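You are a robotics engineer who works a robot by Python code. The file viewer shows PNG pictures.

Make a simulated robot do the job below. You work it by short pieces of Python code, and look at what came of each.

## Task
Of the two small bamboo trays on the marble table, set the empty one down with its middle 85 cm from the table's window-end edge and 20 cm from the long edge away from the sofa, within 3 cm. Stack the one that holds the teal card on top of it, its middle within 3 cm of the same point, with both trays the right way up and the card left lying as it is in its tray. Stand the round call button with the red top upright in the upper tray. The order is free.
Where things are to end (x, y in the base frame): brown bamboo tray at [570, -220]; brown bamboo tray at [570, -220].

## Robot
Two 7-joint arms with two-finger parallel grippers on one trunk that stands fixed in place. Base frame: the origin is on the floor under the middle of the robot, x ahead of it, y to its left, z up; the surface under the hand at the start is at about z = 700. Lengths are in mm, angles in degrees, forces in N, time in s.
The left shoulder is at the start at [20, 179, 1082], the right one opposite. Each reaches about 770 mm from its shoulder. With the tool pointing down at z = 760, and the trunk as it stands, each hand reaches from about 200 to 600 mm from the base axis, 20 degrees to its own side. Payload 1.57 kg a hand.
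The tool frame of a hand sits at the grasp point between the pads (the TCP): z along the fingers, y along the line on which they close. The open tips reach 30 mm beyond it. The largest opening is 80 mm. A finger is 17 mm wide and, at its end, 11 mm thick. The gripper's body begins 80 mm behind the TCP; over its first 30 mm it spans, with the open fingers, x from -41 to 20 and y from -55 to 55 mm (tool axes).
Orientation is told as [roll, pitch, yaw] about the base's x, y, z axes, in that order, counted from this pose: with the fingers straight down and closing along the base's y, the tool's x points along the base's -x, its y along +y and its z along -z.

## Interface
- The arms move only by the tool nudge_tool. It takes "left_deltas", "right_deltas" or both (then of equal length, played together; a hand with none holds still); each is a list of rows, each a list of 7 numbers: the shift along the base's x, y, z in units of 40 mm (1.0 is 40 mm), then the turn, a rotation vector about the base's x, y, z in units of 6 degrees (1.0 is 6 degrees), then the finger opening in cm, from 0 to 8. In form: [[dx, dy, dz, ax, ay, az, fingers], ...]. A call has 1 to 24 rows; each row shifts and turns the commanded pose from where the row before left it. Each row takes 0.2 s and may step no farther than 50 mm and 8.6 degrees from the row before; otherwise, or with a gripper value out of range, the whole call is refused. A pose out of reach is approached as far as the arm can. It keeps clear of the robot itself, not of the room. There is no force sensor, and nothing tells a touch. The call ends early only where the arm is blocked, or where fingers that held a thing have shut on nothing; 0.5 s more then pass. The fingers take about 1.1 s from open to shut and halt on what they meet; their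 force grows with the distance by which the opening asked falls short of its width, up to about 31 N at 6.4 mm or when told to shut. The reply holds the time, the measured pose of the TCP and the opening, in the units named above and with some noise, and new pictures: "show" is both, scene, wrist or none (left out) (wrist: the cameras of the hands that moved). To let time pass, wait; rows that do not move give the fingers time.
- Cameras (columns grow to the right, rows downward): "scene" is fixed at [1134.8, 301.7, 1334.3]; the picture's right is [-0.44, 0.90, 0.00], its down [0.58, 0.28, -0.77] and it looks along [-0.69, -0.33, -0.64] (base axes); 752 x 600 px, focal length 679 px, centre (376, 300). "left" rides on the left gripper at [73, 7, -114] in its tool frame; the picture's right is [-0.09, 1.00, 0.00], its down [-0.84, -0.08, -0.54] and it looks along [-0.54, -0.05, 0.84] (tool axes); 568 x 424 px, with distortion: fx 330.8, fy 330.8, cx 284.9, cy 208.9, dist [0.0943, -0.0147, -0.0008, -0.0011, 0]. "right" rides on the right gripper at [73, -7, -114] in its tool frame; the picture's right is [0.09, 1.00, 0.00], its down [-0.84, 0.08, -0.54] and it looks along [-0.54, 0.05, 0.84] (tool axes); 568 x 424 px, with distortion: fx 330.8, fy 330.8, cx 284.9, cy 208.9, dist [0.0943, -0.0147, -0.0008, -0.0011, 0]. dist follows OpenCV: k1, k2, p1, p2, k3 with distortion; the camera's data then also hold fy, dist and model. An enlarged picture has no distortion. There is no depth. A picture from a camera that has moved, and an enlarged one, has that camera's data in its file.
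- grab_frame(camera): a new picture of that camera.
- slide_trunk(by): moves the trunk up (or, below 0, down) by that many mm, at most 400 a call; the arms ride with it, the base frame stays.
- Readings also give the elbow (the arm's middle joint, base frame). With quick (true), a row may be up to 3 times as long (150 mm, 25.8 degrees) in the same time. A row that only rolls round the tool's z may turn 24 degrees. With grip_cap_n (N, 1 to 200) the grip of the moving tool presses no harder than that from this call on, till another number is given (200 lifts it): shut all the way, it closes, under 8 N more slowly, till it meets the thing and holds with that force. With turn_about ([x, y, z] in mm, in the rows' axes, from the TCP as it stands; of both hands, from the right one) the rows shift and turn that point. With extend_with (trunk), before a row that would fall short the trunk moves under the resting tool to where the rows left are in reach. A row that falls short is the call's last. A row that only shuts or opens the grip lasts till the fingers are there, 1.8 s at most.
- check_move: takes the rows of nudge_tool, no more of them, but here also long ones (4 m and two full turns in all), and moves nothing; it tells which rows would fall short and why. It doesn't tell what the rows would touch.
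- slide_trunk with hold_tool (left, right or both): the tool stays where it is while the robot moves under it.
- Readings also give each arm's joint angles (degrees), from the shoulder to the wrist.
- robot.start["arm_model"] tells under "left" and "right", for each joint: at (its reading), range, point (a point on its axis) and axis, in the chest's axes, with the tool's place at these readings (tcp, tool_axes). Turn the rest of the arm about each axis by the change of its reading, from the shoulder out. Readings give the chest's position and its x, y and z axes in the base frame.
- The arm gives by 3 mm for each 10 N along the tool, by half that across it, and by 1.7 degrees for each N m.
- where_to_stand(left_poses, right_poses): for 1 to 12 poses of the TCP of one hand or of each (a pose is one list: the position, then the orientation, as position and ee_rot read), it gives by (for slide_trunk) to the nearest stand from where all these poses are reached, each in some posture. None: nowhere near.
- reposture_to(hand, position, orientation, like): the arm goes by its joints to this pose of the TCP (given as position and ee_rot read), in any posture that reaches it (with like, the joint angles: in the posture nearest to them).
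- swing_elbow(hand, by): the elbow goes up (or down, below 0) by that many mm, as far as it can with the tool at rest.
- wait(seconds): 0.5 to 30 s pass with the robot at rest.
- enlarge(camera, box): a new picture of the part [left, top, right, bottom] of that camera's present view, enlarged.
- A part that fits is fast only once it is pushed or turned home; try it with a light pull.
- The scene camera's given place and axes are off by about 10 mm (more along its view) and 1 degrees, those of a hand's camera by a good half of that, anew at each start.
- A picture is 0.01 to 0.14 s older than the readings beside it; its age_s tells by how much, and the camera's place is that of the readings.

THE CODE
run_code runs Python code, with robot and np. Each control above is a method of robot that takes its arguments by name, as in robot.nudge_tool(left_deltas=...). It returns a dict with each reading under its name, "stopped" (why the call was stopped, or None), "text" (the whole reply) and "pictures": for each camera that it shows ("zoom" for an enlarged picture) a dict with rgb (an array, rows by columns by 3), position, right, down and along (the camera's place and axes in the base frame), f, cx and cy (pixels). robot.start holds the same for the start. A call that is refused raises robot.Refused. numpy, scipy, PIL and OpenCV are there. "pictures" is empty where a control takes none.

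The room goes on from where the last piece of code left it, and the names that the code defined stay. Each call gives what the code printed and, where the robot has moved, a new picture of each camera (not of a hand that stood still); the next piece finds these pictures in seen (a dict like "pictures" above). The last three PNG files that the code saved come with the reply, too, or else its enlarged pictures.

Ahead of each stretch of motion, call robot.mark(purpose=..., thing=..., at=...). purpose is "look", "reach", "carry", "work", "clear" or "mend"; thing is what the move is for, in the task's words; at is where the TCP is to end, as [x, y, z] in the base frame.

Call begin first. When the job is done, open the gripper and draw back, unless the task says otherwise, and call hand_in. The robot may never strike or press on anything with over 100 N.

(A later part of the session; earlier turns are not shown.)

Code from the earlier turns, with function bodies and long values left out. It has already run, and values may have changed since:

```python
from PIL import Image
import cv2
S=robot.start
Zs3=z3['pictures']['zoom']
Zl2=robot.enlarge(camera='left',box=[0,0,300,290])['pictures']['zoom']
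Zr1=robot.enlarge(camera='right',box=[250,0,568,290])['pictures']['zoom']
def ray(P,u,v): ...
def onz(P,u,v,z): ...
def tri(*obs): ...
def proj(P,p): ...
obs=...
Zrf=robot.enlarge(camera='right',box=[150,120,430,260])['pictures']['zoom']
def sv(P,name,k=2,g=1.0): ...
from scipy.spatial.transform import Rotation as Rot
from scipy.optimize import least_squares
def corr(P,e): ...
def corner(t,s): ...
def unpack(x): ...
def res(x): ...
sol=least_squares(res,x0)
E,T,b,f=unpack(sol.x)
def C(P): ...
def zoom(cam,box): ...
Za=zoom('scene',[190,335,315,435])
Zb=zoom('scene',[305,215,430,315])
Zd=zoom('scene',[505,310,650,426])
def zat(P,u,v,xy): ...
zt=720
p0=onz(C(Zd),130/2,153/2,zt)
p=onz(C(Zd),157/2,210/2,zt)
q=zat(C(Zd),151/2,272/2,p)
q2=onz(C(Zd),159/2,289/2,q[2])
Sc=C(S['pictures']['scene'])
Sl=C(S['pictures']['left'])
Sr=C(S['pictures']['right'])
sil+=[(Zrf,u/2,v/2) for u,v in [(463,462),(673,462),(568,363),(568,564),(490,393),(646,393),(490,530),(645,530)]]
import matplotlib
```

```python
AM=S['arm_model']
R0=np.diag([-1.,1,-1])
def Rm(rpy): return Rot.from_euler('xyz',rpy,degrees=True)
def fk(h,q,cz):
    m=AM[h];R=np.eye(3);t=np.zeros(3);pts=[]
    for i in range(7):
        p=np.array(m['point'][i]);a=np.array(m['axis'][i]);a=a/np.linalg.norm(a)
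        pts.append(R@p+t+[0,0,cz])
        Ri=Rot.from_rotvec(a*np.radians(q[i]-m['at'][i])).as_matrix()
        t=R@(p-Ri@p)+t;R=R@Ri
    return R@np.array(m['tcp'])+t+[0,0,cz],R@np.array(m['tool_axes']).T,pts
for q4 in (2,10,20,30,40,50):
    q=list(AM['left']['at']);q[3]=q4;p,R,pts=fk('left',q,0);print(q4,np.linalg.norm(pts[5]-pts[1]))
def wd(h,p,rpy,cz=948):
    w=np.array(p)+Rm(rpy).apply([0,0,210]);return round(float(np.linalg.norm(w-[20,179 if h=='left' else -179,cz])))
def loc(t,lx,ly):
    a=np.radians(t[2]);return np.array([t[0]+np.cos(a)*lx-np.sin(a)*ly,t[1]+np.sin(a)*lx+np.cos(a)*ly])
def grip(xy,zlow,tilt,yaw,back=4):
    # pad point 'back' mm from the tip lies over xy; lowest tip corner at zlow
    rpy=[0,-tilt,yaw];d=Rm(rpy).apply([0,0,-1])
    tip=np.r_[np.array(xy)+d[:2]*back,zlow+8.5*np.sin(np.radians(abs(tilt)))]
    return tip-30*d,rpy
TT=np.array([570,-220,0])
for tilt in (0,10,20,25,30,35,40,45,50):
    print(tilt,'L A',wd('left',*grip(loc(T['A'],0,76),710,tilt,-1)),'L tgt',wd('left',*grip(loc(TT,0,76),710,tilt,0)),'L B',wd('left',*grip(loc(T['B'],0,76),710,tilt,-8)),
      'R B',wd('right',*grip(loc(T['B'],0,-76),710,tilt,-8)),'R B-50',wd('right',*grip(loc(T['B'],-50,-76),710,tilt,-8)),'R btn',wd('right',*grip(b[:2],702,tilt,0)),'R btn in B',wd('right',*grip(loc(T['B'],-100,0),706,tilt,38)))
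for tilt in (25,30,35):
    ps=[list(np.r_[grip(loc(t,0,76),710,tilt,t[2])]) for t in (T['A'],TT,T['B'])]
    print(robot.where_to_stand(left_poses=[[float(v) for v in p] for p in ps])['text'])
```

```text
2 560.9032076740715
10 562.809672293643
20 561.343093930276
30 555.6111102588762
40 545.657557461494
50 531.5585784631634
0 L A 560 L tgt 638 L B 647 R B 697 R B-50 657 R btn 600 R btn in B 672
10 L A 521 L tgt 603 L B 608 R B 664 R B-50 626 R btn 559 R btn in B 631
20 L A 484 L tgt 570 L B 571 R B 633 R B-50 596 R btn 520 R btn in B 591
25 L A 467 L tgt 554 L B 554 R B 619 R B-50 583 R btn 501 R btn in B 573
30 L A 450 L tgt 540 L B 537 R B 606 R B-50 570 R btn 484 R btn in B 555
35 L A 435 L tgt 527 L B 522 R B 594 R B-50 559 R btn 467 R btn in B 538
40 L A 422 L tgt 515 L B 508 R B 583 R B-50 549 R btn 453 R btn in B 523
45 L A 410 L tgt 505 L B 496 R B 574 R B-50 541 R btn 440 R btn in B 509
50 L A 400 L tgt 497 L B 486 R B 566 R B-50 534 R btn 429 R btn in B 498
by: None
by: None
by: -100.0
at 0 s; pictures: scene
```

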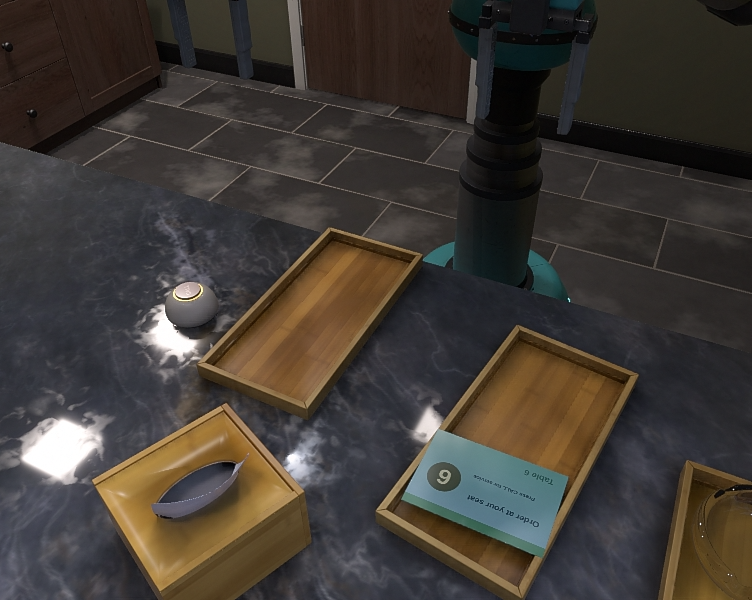

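```python
def wts(h,*gs):
    r=robot.where_to_stand(**{h+'_poses':[[float(v) for v in np.r_[g]] for g in gs]});return r.get('by')
for tilt in (25,28,30,33,36,40):
    print(tilt,'L tgt',wts('left',grip(loc(TT,0,76),710,tilt,0)),'L tgt-15',wts('left',grip(loc(TT,-15,76),710,tilt,0)),'L B',wts('left',grip(loc(T['B'],0,76),710,tilt,-8)),'L B -y',wts('left',grip(loc(T['B'],0,-76),710,tilt,-8)))
for tilt in (35,40,45,50,55):
    print(tilt,[wts('right',grip(loc(T['B'],lx,-76),710,tilt,-8)) for lx in (-20,-40,-60,-80,-100)], wts('right',grip(loc(T['B'],-100,0),706,tilt,38)))
for tilt in (10,15,20,25): print(tilt,wts('right',grip(b[:2],702,tilt,0)))
```

```text
25 L tgt None L tgt-15 None L B None L B -y -100.0
28 L tgt None L tgt-15 None L B None L B -y -100.0
30 L tgt None L tgt-15 -100.0 L B None L B -y -100.0
33 L tgt None L tgt-15 -100.0 L B -100.0 L B -y -100.0
36 L tgt -100.0 L tgt-15 -100.0 L B -100.0 L B -y -100.0
40 L tgt -100.0 L tgt-15 -100.0 L B -100.0 L B -y -100.0
35 [None, None, None, None, None] None
40 [None, None, None, None, None] None
45 [None, None, None, None, -100.0] None
50 [None, None, None, -100.0, -100.0] -100.0
55 [None, None, -100.0, -100.0, -100.0] -100.0
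10 None
15 None
20 -100.0
25 -100.0
at 0 s; pictures: scene
```

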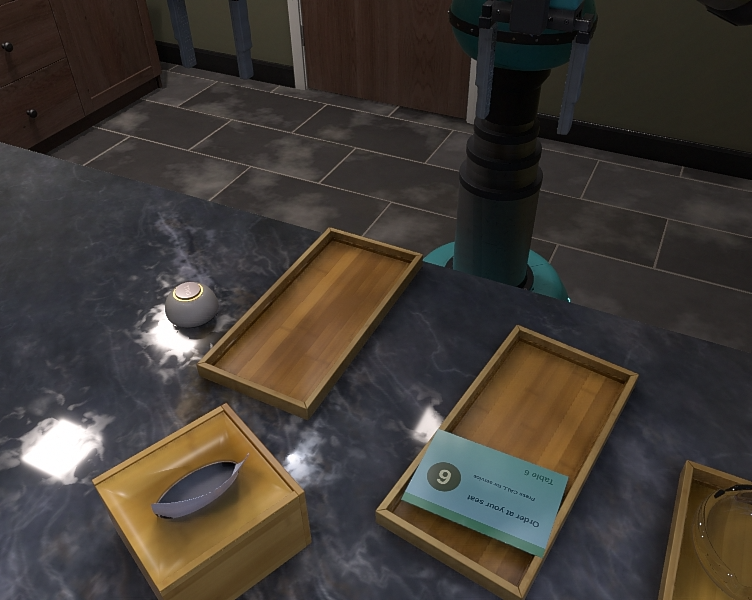

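```python
last=S
def cur(h): return np.array(last[h+'_position'],float),np.array(last[h+'_ee_rot'],float)
def row(p0,r0,p1,r1,g):
    rv=np.degrees((Rm(r1)*Rm(r0).inv()).as_rotvec())
    return [float(v) for v in np.r_[(np.array(p1)-p0)/40,rv/6,g]]
def chk(h,gs,dz=0):
    p,r=cur(h);rows=[]
    for p1,r1 in gs:
        p1=np.array(p1)+[0,0,dz];rows.append(row(p,r,p1,r1,4));p,r=p1,r1
    return robot.check_move(**{h+'_deltas':rows})['text']
for tilt in (22,25,28,31,34):
    g=grip(loc(T['B'],0,76),710,tilt,-8);print(tilt,wd('left',*g),chk('left',[g],130))
```

```text
22 564 every row is in reach
25 554 every row is in reach
28 544 every row is in reach
31 534 every row is in reach
34 525 every row is in reach
at 0 s; pictures: scene
```

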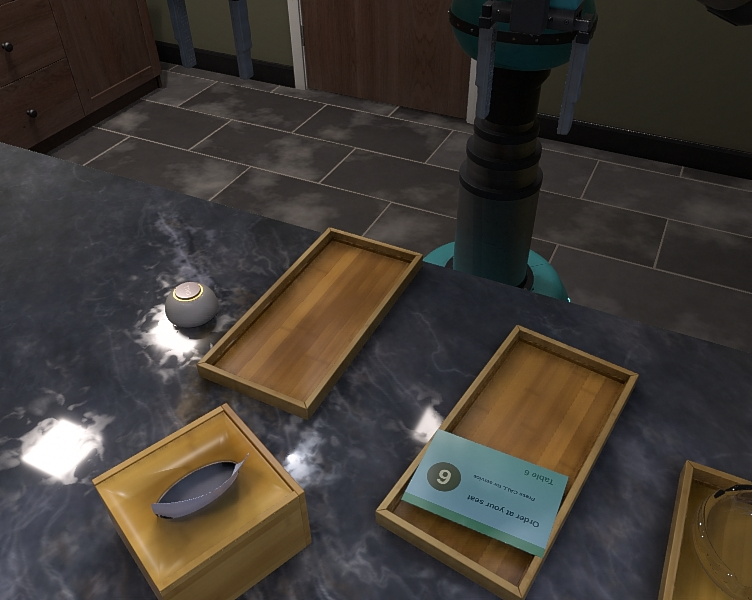

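```python
for tilt in (10,15,20,25,28,31,34):
    gs=[grip(loc(t,0,76),710,tilt,t[2]) for t in (T['A'],TT,T['B'],TT)];print(tilt,chk('left',gs,130))
for tilt in (30,35,40):
  for lx in (-20,-40,-60,-80):
    g=grip(loc(T['B'],lx,-76),710,tilt,-8);print(tilt,lx,wd('right',*g),chk('right',[g],130))
for tilt in (5,10,15): print(chk('right',[grip(b[:2],702,tilt,0)],130))
```

```text
10 left hand would fall short: row 2, 3, 4 (row 2: joint 2 at its end (1 is at the shoulder); short by 61.0 mm and 0.0 degrees; no clear posture reaches the last pose from here; it does with the tool turned by [-21.0, -21.0, -4.0] degrees about the base axes; with extend_with the robot looks for a place from which the rows are in reach)
15 left hand would fall short: row 2, 3, 4 (row 2: joint 2 at its end (1 is at the shoulder); short by 34.0 mm and 0.0 degrees; no clear posture reaches the last pose from here; it does with the tool turned by [0.0, -30.0, 0.0] degrees about the base axes; with extend_with the robot looks for a place from which the rows are in reach)
20 left hand would fall short: row 2, 3, 4 (row 2: joint 2 at its end (1 is at the shoulder); short by 12.0 mm and 0.0 degrees; no clear posture reaches the last pose from here; it does with the tool turned by [-10.0, -11.0, -4.0] degrees about the base axes; with extend_with the robot looks for a place from which the rows are in reach)
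25 every row is in reach
28 every row is in reach
31 every row is in reach
34 every row is in reach
30 -20 592 right hand would fall short: row 1 (row 1: the arm would meet the other arm; short by 128.0 mm and 8.0 degrees; no clear posture reaches the last pose from here; with extend_with the robot looks for a place from which the rows are in reach)
30 -40 577 right hand would fall short: row 1 (row 1: the arm would meet the other arm; short by 137.0 mm and 9.0 degrees; no clear posture reaches the last pose from here; with extend_with the robot looks for a place from which the rows are in reach)
30 -60 564 right hand would fall short: row 1 (row 1: the arm would meet the other arm; short by 141.0 mm and 9.0 degrees; no clear posture reaches the last pose from here; with extend_with the robot looks for a place from which the rows are in reach)
30 -80 550 right hand would fall short: row 1 (row 1: the arm would meet the other arm; short by 142.0 mm and 9.0 degrees; no clear posture reaches the last pose from here; it does with the tool turned by [15.0, -24.0, 11.0] degrees about the base axes; with extend_with the robot looks for a place from which the rows are in reach)
35 -20 580 right hand would fall short: row 1 (row 1: the arm would meet the other arm; short by 138.0 mm and 10.0 degrees; no clear posture reaches the last pose from here; with extend_with the robot looks for a place from which the rows are in reach)
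35 -40 566 right hand would fall short: row 1 (row 1: the arm would meet the other arm; short by 140.0 mm and 10.0 degrees; no clear posture reaches the last pose from here; with extend_with the robot looks for a place from which the rows are in reach)
35 -60 553 right hand would fall short: row 1 (row 1: the arm would meet the other arm; short by 142.0 mm and 11.0 degrees; no clear posture reaches the last pose from here; it does with the tool turned by [14.0, -23.0, 12.0] degrees about the base axes; with extend_with the robot looks for a place from which the rows are in reach)
35 -80 539 right hand would fall short: row 1 (row 1: the arm would meet the other arm; short by 142.0 mm and 11.0 degrees; no clear posture reaches the last pose from here; it does with the tool turned by [14.0, -23.0, 12.0] degrees about the base axes; with extend_with the robot looks for a place from which the rows are in reach)
40 -20 569 right hand would fall short: row 1 (row 1: the arm would meet the other arm; short by 141.0 mm and 12.0 degrees; no clear posture reaches the last pose from here; with extend_with the robot looks for a place from which the rows are in reach)
40 -40 556 right hand would fall short: row 1 (row 1: the arm would meet the other arm; short by 142.0 mm and 12.0 degrees; no clear posture reaches the last pose from here; it does with the tool turned by [13.0, -23.0, 14.0] degrees about the base axes; with extend_with the robot looks for a place from which the rows are in reach)
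40 -60 543 right hand would fall short: row 1 (row 1: the arm would meet the other arm; short by 142.0 mm and 12.0 degrees; no clear posture reaches the last pose from here; it does with the tool turned by [13.0, -23.0, 14.0] degrees about the base axes; with extend_with the robot looks for a place from which the rows are in reach)
40 -80 530 right hand would fall short: row 1 (row 1: the arm would meet the other arm; short by 142.0 mm and 12.0 degrees; the last pose is in reach with the trunk moved by 100.0 mm; with extend_with the robot looks for a place from which the rows are in reach)
right hand would fall short: row 1 (row 1: joint 7 at its end (1 is at the shoulder); short by 33.0 mm and 1.0 degrees; no clear posture reaches the last pose from here; it does with the tool turned by [0.0, -30.0, 0.0] degrees about the base axes; with extend_with the robot looks for a place from which the rows are in reach)
every row is in reach
every row is in reach
at 0 s; pictures: scene
```

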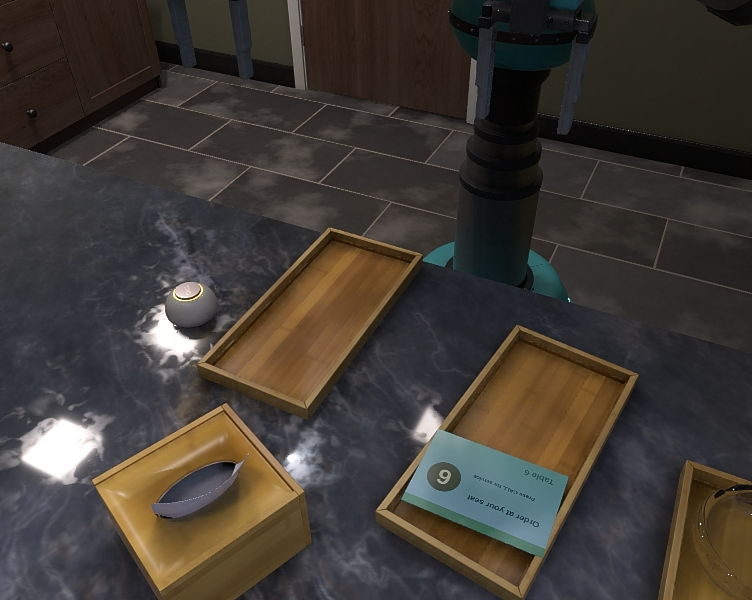

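```python
from scipy.spatial.transform import Slerp
from scipy.ndimage import gaussian_filter1d
def plan(h,wps,g1,n,g0=None,smooth=12,start=None):
    p,r=start if start is not None else cur(h)
    P=np.array([p]+[w[0] for w in wps],float);Rs=Rot.from_euler('xyz',[r]+[w[1] for w in wps],degrees=True)
    d=[max(np.linalg.norm(P[i+1]-P[i]),4*np.degrees((Rs[i+1]*Rs[i].inv()).magnitude()),1e-3) for i in range(len(wps))]
    s=np.r_[0,np.cumsum(d)];m=max(int(s[-1]),10);ss=np.linspace(0,s[-1],m+1)
    X=np.c_[np.array([np.interp(ss,s,P[:,k]) for k in range(3)]).T,(Slerp(s,Rs)(ss)*Rs[0].inv()).as_rotvec()]
    if len(wps)>1 and smooth:
        Xp=np.r_[2*X[0]-X[:0:-1],X,2*X[-1]-X[-2::-1]];X=gaussian_filter1d(Xp,smooth,axis=0)[m:2*m+1]
    t=np.linspace(0,1,n+1);u=(1-np.cos(np.pi*t))/2*s[-1]
    Y=np.array([np.interp(u,ss,X[:,k]) for k in range(6)]).T
    if g0 is None:g0=g1
    rows=[]
    for i in range(n):
        rv=np.degrees((Rot.from_rotvec(Y[i+1,3:])*Rot.from_rotvec(Y[i,3:]).inv()).as_rotvec())
        rows.append([float(v) for v in np.r_[(Y[i+1,:3]-Y[i,:3])/40,rv/6,g0 if i<n//4 else g1]])
    return rows
def rep():
    print('stopped',last['stopped'],'t',last['t'],'chest',last['chest position'])
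    for h in('left','right'):print(h,last[h+'_position'],last[h+'_ee_rot'],last[h+'_gripper_width'],last[h+'_joint angles'],last[h+'_elbow'])
def go(check=True,**k):
    global last
    if check:
        t=robot.check_move(**{a:v for a,v in k.items() if a.endswith('deltas')})['text']
        if 'every row is in reach' not in t: print('NOT MOVED',t);return False
    last=robot.nudge_tool(**k);rep();return True
gb=grip(b[:2],702,15,0,back=4);gA=grip(loc(T['A'],0,76.3),710.5,30,T['A'][2],back=2)
print(gb,gA)
robot.mark(purpose='reach',thing='round call button with the red top',at=[float(v) for v in gb[0]])
last=robot.slide_trunk(by=-110);rep()
preb=(gb[0]+[-15,0,56],gb[1]);preA=(gA[0]+[-10,0,40],gA[1])
go(right_deltas=plan('right',[preb],8,10),left_deltas=plan('left',[preA],3,10,g0=8))
```

```text
(array([ 608.56, -249.94,  733.18]), [0, -15, 0]) (array([533.56,  -8.18, 740.73]), [0, -30, np.float64(-0.9249844439202185)])
stopped None t 1.9 chest [0.4, -1.0, 975.6]
left [446.4, 133.3, 905.9] [0.0, 0.0, 0.0] 80.0 [93.5, 32.3, -66.8, 85.1, 91.0, -115.2, 53.7] [277.9, 311.6, 1002.2]
right [445.0, -276.2, 896.1] [-0.1, 0.0, 0.0] 79.7 [91.4, 50.3, -65.6, 83.9, -92.0, 115.3, -146.8] [223.6, -388.6, 990.3]
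stopped None t 4.4 chest [0.4, 0.0, 972.4]
left [523.7, -6.8, 781.3] [0.2, -30.0, -0.9] 29.6 [87.2, 17.4, -88.1, 88.9, 58.9, -81.5, 72.4] [308.0, 238.2, 960.5]
right [593.3, -250.9, 788.4] [0.1, -14.9, 0.1] 79.7 [87.9, 33.7, -80.6, 54.3, -101.3, 81.7, -159.8] [278.1, -316.8, 966.0]
at 4 s; pictures: scene, right, left
```

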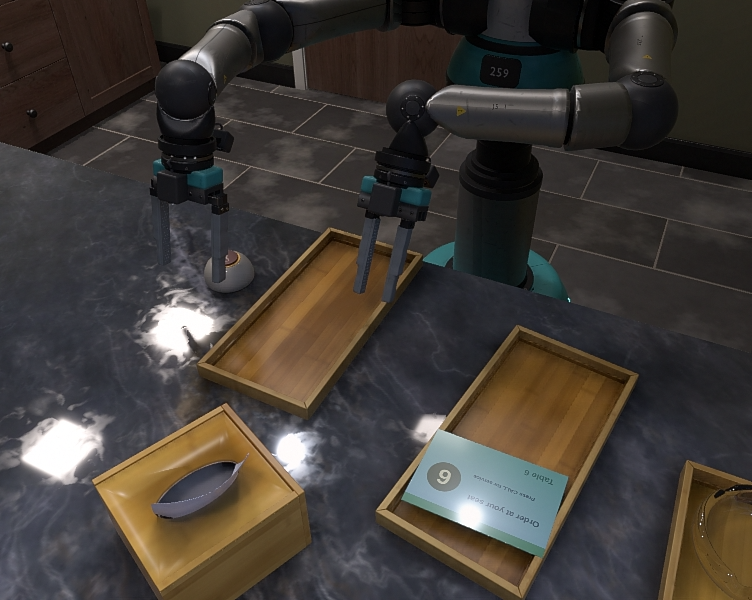

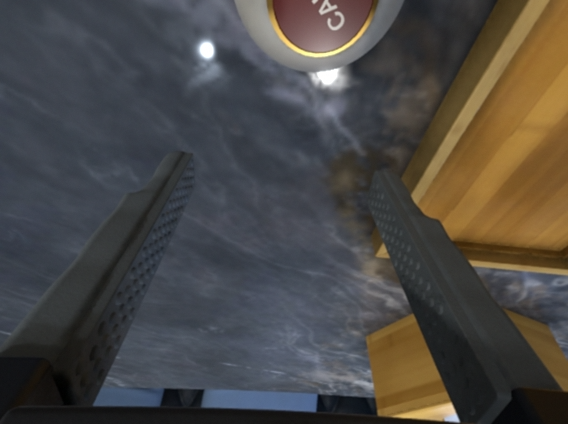

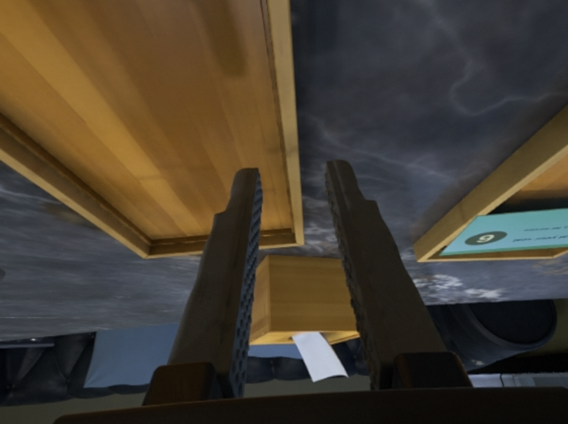

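```python
def frame(cam):
    P=robot.grab_frame(camera=cam)['pictures'][cam];P['cam']=cam;return P
def overlay(P,name,trays,k=2,g=.7,extra=()):
    a=(255*(P['rgb']/255.)**g).astype(np.uint8);a=cv2.resize(a,None,fx=k,fy=k,interpolation=cv2.INTER_CUBIC);Q=C(P)
    def dot(p,col):
        if (p-Q['position'])@Q['along']<0.6*np.linalg.norm(p-Q['position']):return
        u=proj(Q,p)*k;cv2.circle(a,(int(round(u[0])),int(round(u[1]))),1,col,-1)
    for t in trays:
        cs=[corner(t,s) for s in((-1,-1),(-1,1),(1,1),(1,-1),(-1,-1))]
        for i in range(4):
            for s in np.linspace(0,1,40):dot(cs[i]*(1-s)+cs[i+1]*s,(255,0,0))
    for p in extra:dot(np.array(p,float),(0,255,0))
    Image.fromarray(a).save(name)
Zb2=zoom('scene',[145,205,270,305]);sv(Zb2,'a.png',2,.7)
R2=frame('right');L2=frame('left');st2=last
overlay(R2,'b.png',[T['A']]);overlay(L2,'c.png',[T['A'],T['B'],T['card']])
print(np.abs(R2['rgb'].astype(int)-seen['right']['rgb'])[:80,230:410].mean())
```

```text
9.29673611111111
at 4 s; pictures: a.png, b.png, c.png
```

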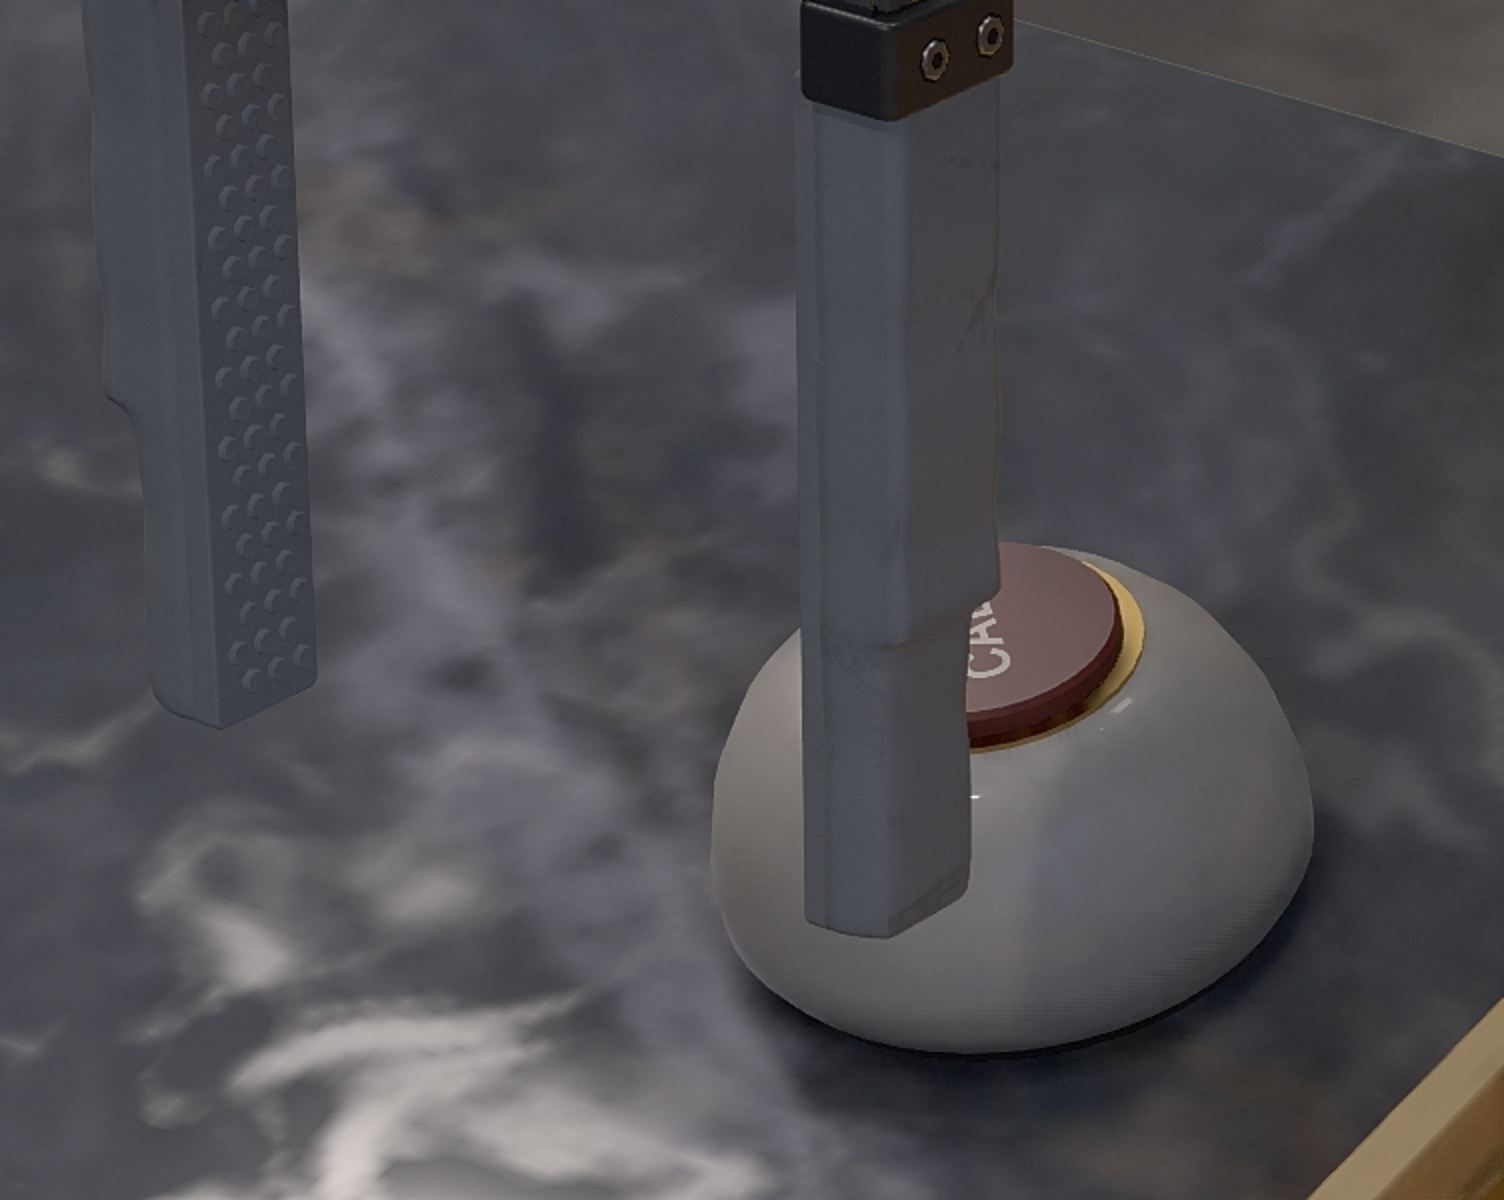

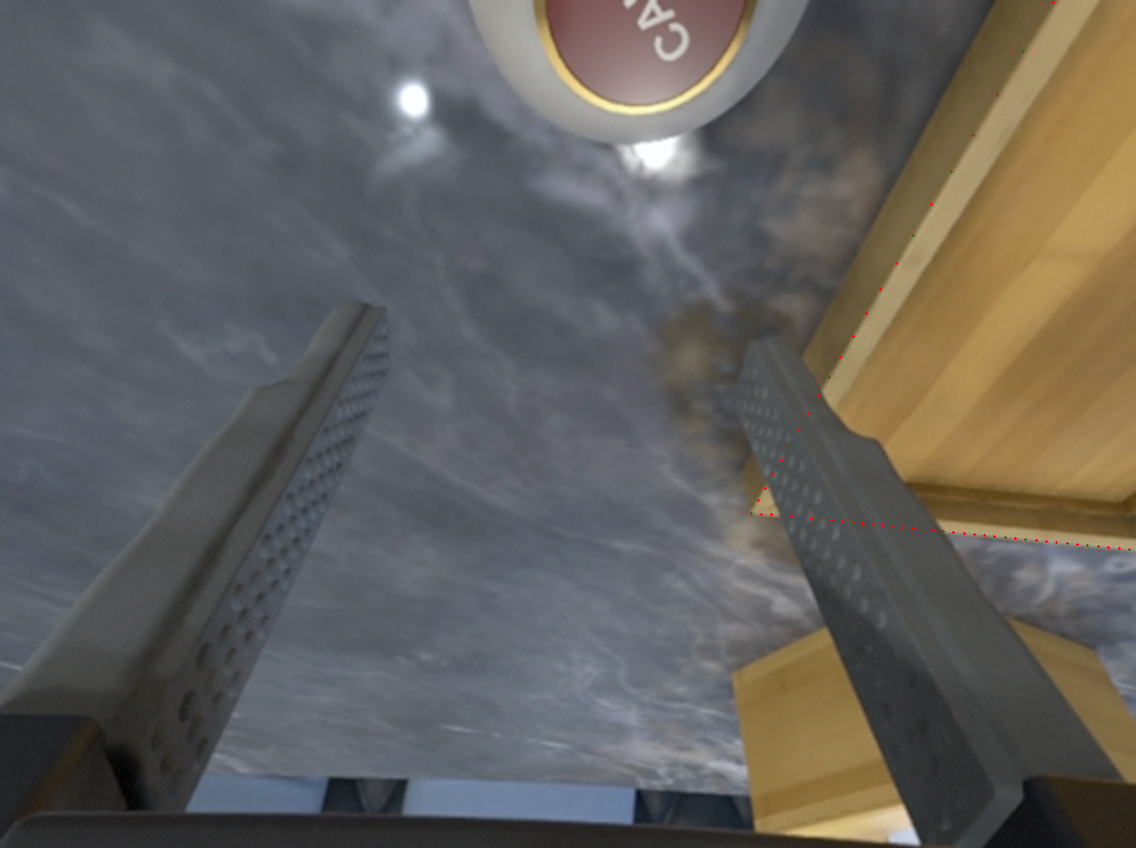

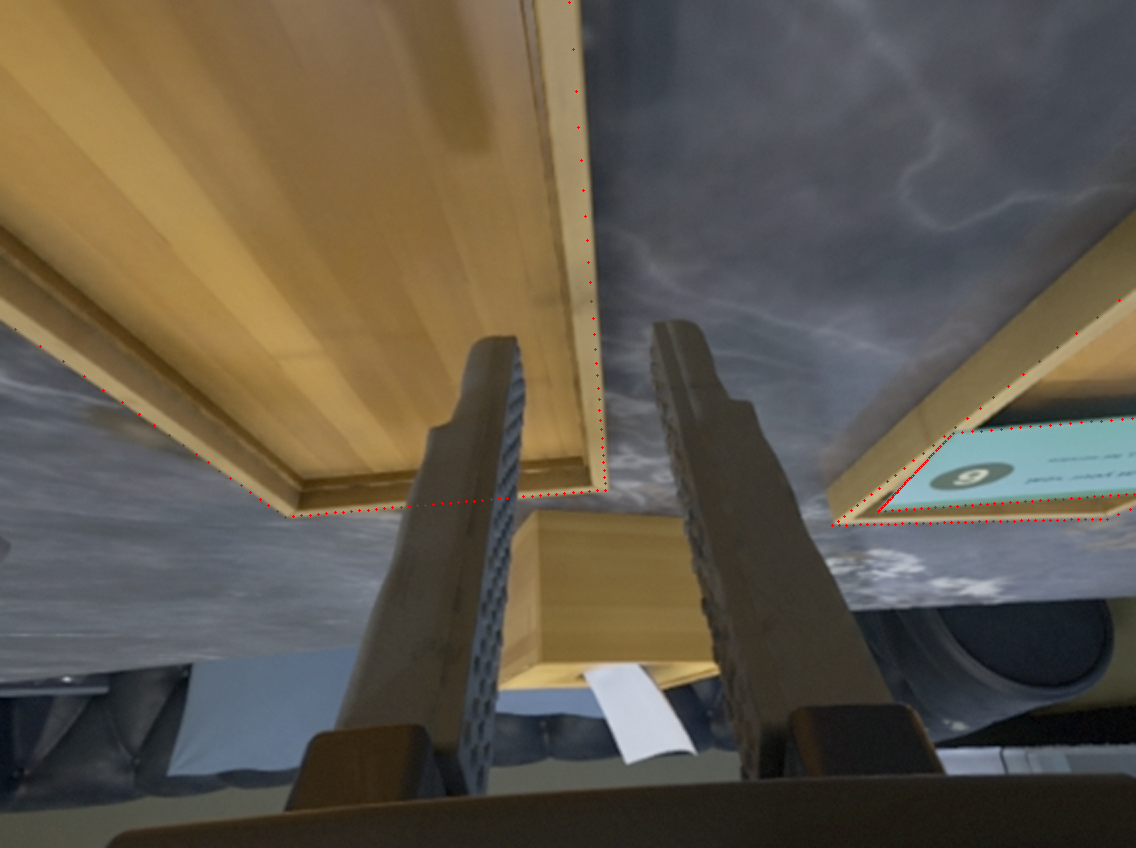

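```python
obs['A far -y']+=[(L2,290/2,517/2),(R2,750/2,515/2)]
obs['A far +y']+=[(L2,607/2,490/2)]
obs['B far -y']+=[(L2,833/2,524/2)]
obs['B far +y']+=[(L2,1108/2,517/2)]
obs['card near -y']+=[(L2,954/2,432/2)]
pr2=np.array(st2['right_position']);Rr2=Rm(st2['right_ee_rot'])
fing2=[(Zb2,221/2,729/2,pr2,Rr2,1,-1),(Zb2,317/2,683/2,pr2,Rr2,-1,-1),(Zb2,805/2,921/2,pr2,Rr2,1,1)]
edges=[(L2,580/2,2/2,'A',1),(L2,592/2,200/2,'A',1),(R2,1058/2,2/2,'A',-1),(R2,898/2,265/2,'A',-1),(L2,1134/2,293/2,'B',-1),(L2,1/2,320/2,'A',-1)]
def res2(x):
    E,T,b_,f=unpack(x);r=list(res(x))
    for P,u,v,p,R,sx,sy in fing2:
        r+=list((proj(corr(P,E[P['cam']]),p+R.apply([sx*f[0],sy*f[1],-f[2]]))-[u,v])/3)
    for P,u,v,n,sy in edges:
        t=T[n];q=onz(corr(P,E[P['cam']]),u,v,t[5]);a=np.radians(t[2])
        r.append((-(q[0]-t[0])*np.sin(a)+(q[1]-t[1])*np.cos(a)-sy*t[4]/2)/.6)
    return np.array(r)
sol2=least_squares(res2,sol.x);E,T,b0,f=unpack(sol2.x);print(E,T,b0,f,sol2.cost)
print(np.sqrt(np.diag(np.linalg.inv(sol2.jac.T@sol2.jac))))
print('C letter',tri((C(Zb2),989/2,663/2),(C(R2),672/2,42/2)))
ring=[(535,2),(541,40),(565,80),(600,106),(640,114),(690,100),(730,65),(757,5)]
for z in (735,737,739):
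    Q=np.array([onz(C(R2),u/2,v/2,z)[:2] for u,v in ring])
    c=least_squares(lambda c:np.linalg.norm(Q-c[:2],axis=1)-c[2],[540,-235,20]).x;print(z,c)
Q=np.array([onz(C(Zb2),u/2,v/2,708)[:2] for u,v in [(718,900),(1313,830),(1290,910)]]);print(np.linalg.norm(Q-c[:2],axis=1))
print('table edge',onz(C(Zb2),1015/2,20/2,700),onz(C(Zl2),100,22,700),onz(C(Zr1),450,18,700))
```

```text
{'scene': array([-4.48,  0.72,  4.7 , -1.07, -0.6 ,  0.34]), 'left': array([-6.13, -3.32,  3.24,  0.19,  0.42,  0.34]), 'right': array([-1.43, -2.88,  8.44, -0.12,  0.88, -0.3 ])} {'A': array([547.62, -83.64,  -0.9 , 329.07, 160.49, 720.27]), 'B': array([645.55, 226.26,  -8.03, 329.09, 160.36, 721.42]), 'card': array([725.21, 215.07,   0.15,  99.35, 145.98, 721.89])} [ 616.46 -249.17  739.56] [ 8.18 40.83 29.84] 23.48142350479943
[2.   2.07 1.07 0.13 0.13 0.06 0.28 0.53 0.8  0.1  0.06 0.1  0.35 0.58
 0.91 0.14 0.1  0.13 0.53 0.28 0.11 0.61 0.4  0.67 0.74 0.47 0.11 0.75
 0.52 0.76 0.82 0.51 0.22 0.71 0.56 0.86 0.63 0.6  0.89 0.13 0.18 0.63]
C letter (array([ 539. , -239.2,  739.5]), [0.1, 0.1])
735 [ 533.93 -244.6    20.03]
737 [ 533.37 -244.83   19.74]
739 [ 532.81 -245.06   19.45]
[37.01 36.12 39.09]
table edge [ 375.26 -359.05  700.  ] [ 373.77 -102.38  700.  ] [372.65 -60.54 700.  ]
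at 4 s; pictures: none, as the robot has not moved
```

```python
b=np.array([533.5,-244.6,739.5])
gb=grip(b[:2],702.3,15,0,back=4);gA=grip(loc(T['A'],0,76.2),707.5,30,T['A'][2],back=4)
robot.mark(purpose='reach',thing='round call button with the red top',at=[float(v) for v in gb[0]])
go(right_deltas=plan('right',[(gb[0]+[8,0,40],gb[1]),gb],8,8),left_deltas=plan('left',[gA],3,8))
sv(zoom('scene',[165,215,290,315]),'a.png',1,.7);sv(zoom('scene',[310,270,435,370]),'b.png',1,.7)
```

```text
stopped None t 6.4 chest [0.4, 0.0, 972.4]
left [534.6, -8.0, 737.6] [-0.3, -30.1, -0.8] 29.6 [82.4, 16.3, -89.9, 84.5, 54.6, -76.4, 71.7] [304.1, 229.3, 931.8]
right [526.3, -245.4, 732.7] [0.0, -15.1, 0.1] 79.7 [80.4, 47.4, -82.4, 82.7, -105.2, 77.3, -144.3] [236.0, -375.0, 940.0]
at 6 s; pictures: scene, right, left, a.png, b.png
```

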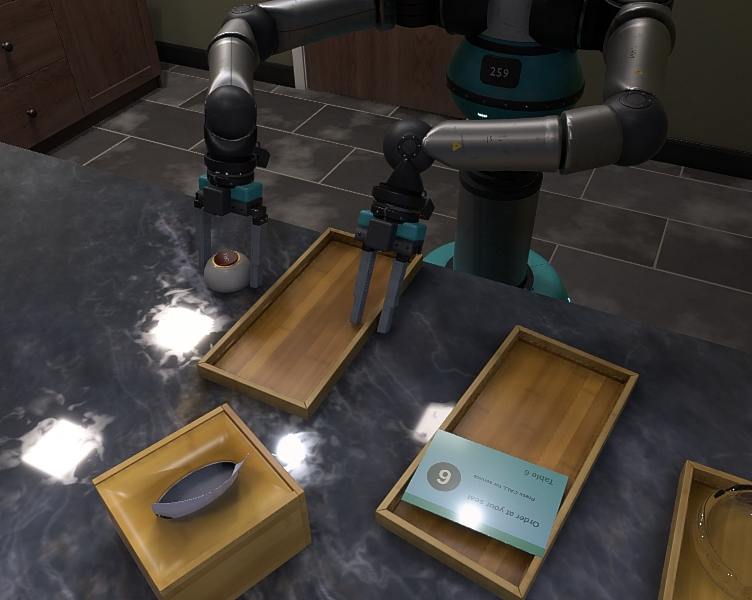

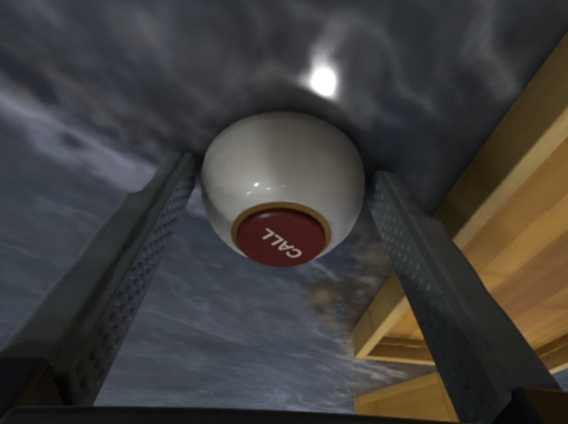

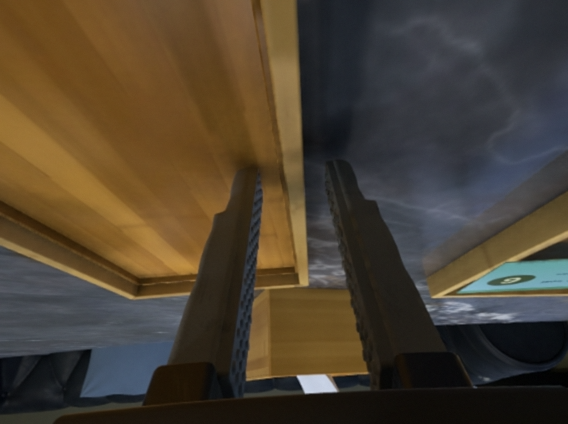

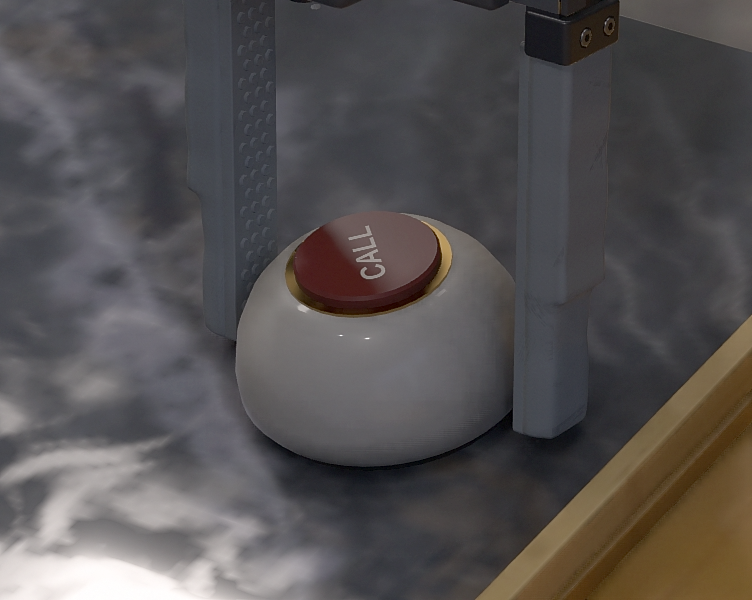

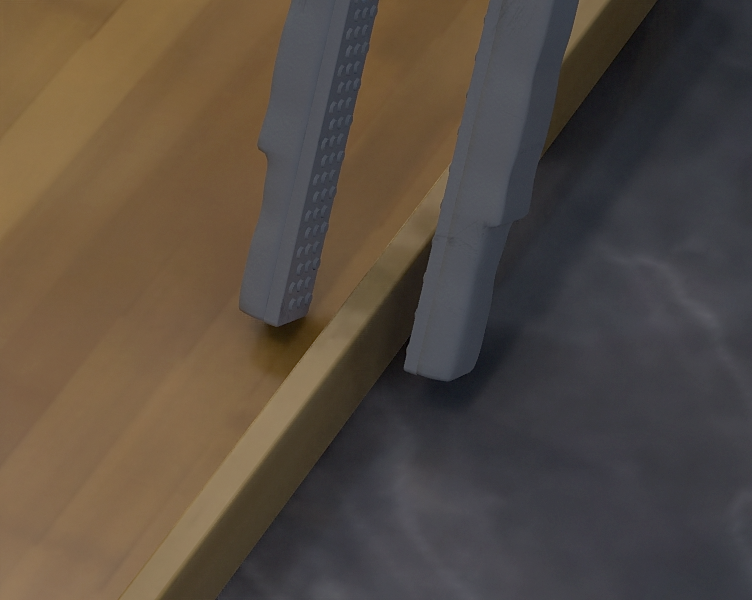

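```python
R3=frame('right');print(onz(C(R3),282,237,739.5))
robot.mark(purpose='reach',thing='round call button with the red top',at=[float(v) for v in gb[0]])
go(check=False,right_deltas=[[0,0,0,0,0,0,0]],left_deltas=[[0,0,0,0,0,0,0]])
gb_m=cur('right');gA_m=cur('left')
if 64<last['right_gripper_width']<75:
    hold=(np.array([490,-375,820.]),[0,-15,0])
    robot.mark(purpose='carry',thing='round call button with the red top',at=[float(v) for v in hold[0]])
    go(right_deltas=plan('right',[(gb_m[0]+[0,0,35],gb[1]),hold],0,9))
sv(zoom('scene',[310,270,435,370]),'b.png',1,.7)
```

```text
[ 531.82 -244.15  739.5 ]
stopped None t 7.4 chest [0.4, 0.0, 972.4]
left [534.4, -8.1, 737.7] [-0.4, -30.2, -0.7] 10.4 [82.4, 16.3, -89.9, 84.6, 54.6, -76.3, 71.8] [304.1, 229.3, 931.8]
right [526.2, -245.6, 733.2] [0.0, -15.1, 0.1] 69.7 [80.4, 47.5, -82.4, 82.7, -105.2, 77.3, -144.3] [234.2, -373.6, 938.4]
stopped None t 9.7 chest [0.4, 0.0, 972.4]
left [534.4, -8.1, 737.7] [-0.5, -30.2, -0.6] 10.4 [82.3, 16.4, -89.8, 84.6, 54.6, -76.2, 71.8] [304.1, 229.3, 931.8]
right [489.0, -374.4, 820.6] [0.0, -15.0, 0.0] 69.7 [87.7, 63.4, -76.6, 81.4, -97.2, 86.6, -162.8] [174.3, -427.5, 971.4]
at 10 s; pictures: scene, right, left, b.png
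```

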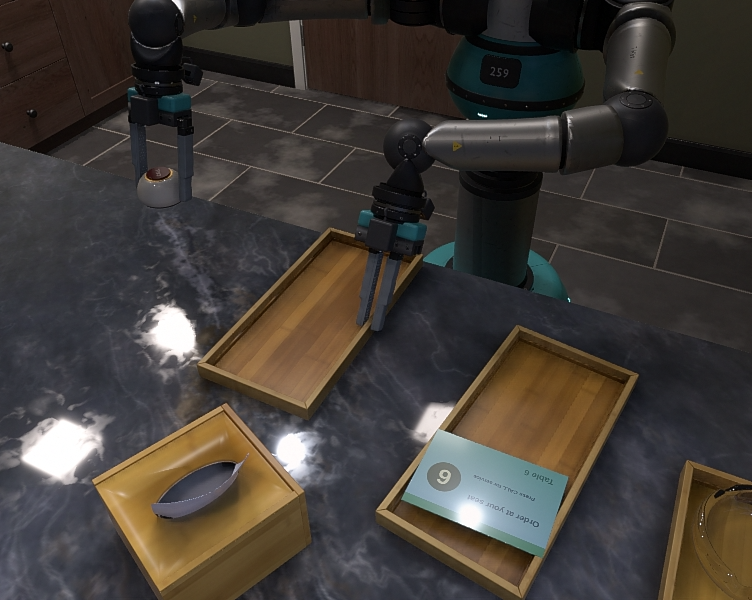

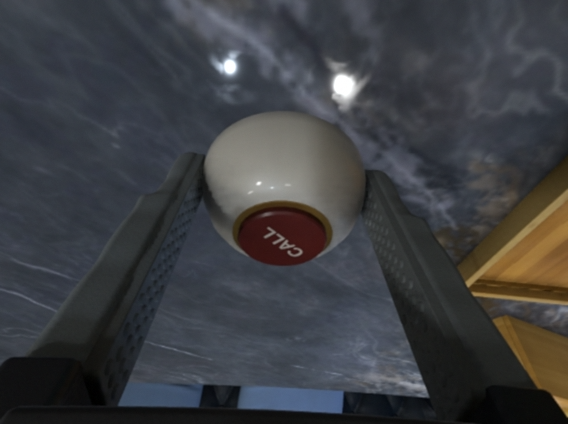

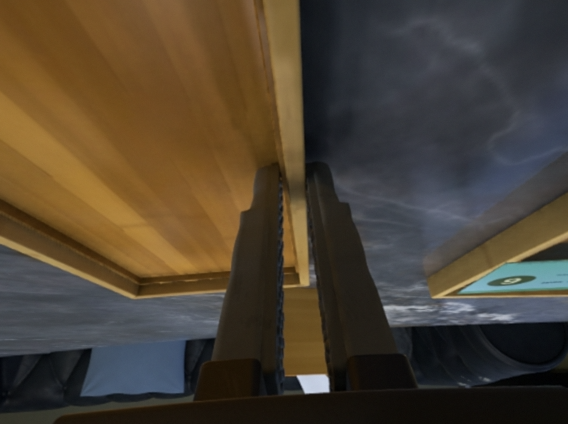

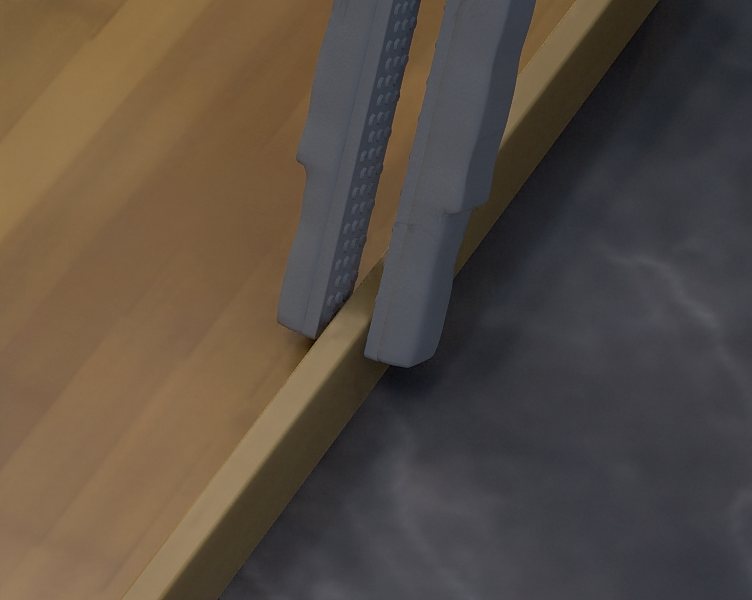

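```python
L3=frame('left')
shift=np.r_[TT[:2]-T['A'][:2],0];endA=(gA_m[0]+shift,gA_m[1])
robot.mark(purpose='carry',thing='empty bamboo tray',at=[float(v) for v in endA[0]])
go(left_deltas=plan('left',[(gA_m[0]+[0,0,20],gA_m[1]),(gA_m[0]+shift*0.25+[0,0,32],gA_m[1])],0,7,smooth=6))
L4=frame('left');S4=frame('scene')
tA=T['A'].copy();d=cur('left')[0]-gA_m[0];tA[:2]+=d[:2];tA[5]+=d[2]
overlay(L4,'a.png',[tA]);Z4=zoom('scene',[150,190,450,430]);overlay(Z4,'b.png',[tA])
```

```text
stopped None t 11.3 chest [0.6, -0.1, 972.4]
left [541.1, -42.0, 768.1] [0.0, -29.9, -0.9] 10.3 [85.2, 9.4, -87.5, 77.9, 57.0, -79.7, 69.9] [311.9, 196.0, 947.5]
right [489.4, -374.0, 820.4] [0.0, -15.1, 0.1] 69.7 [87.7, 63.4, -76.6, 81.4, -97.3, 86.6, -162.7] [174.3, -427.5, 971.4]
at 11 s; pictures: scene, left, a.png, b.png
```

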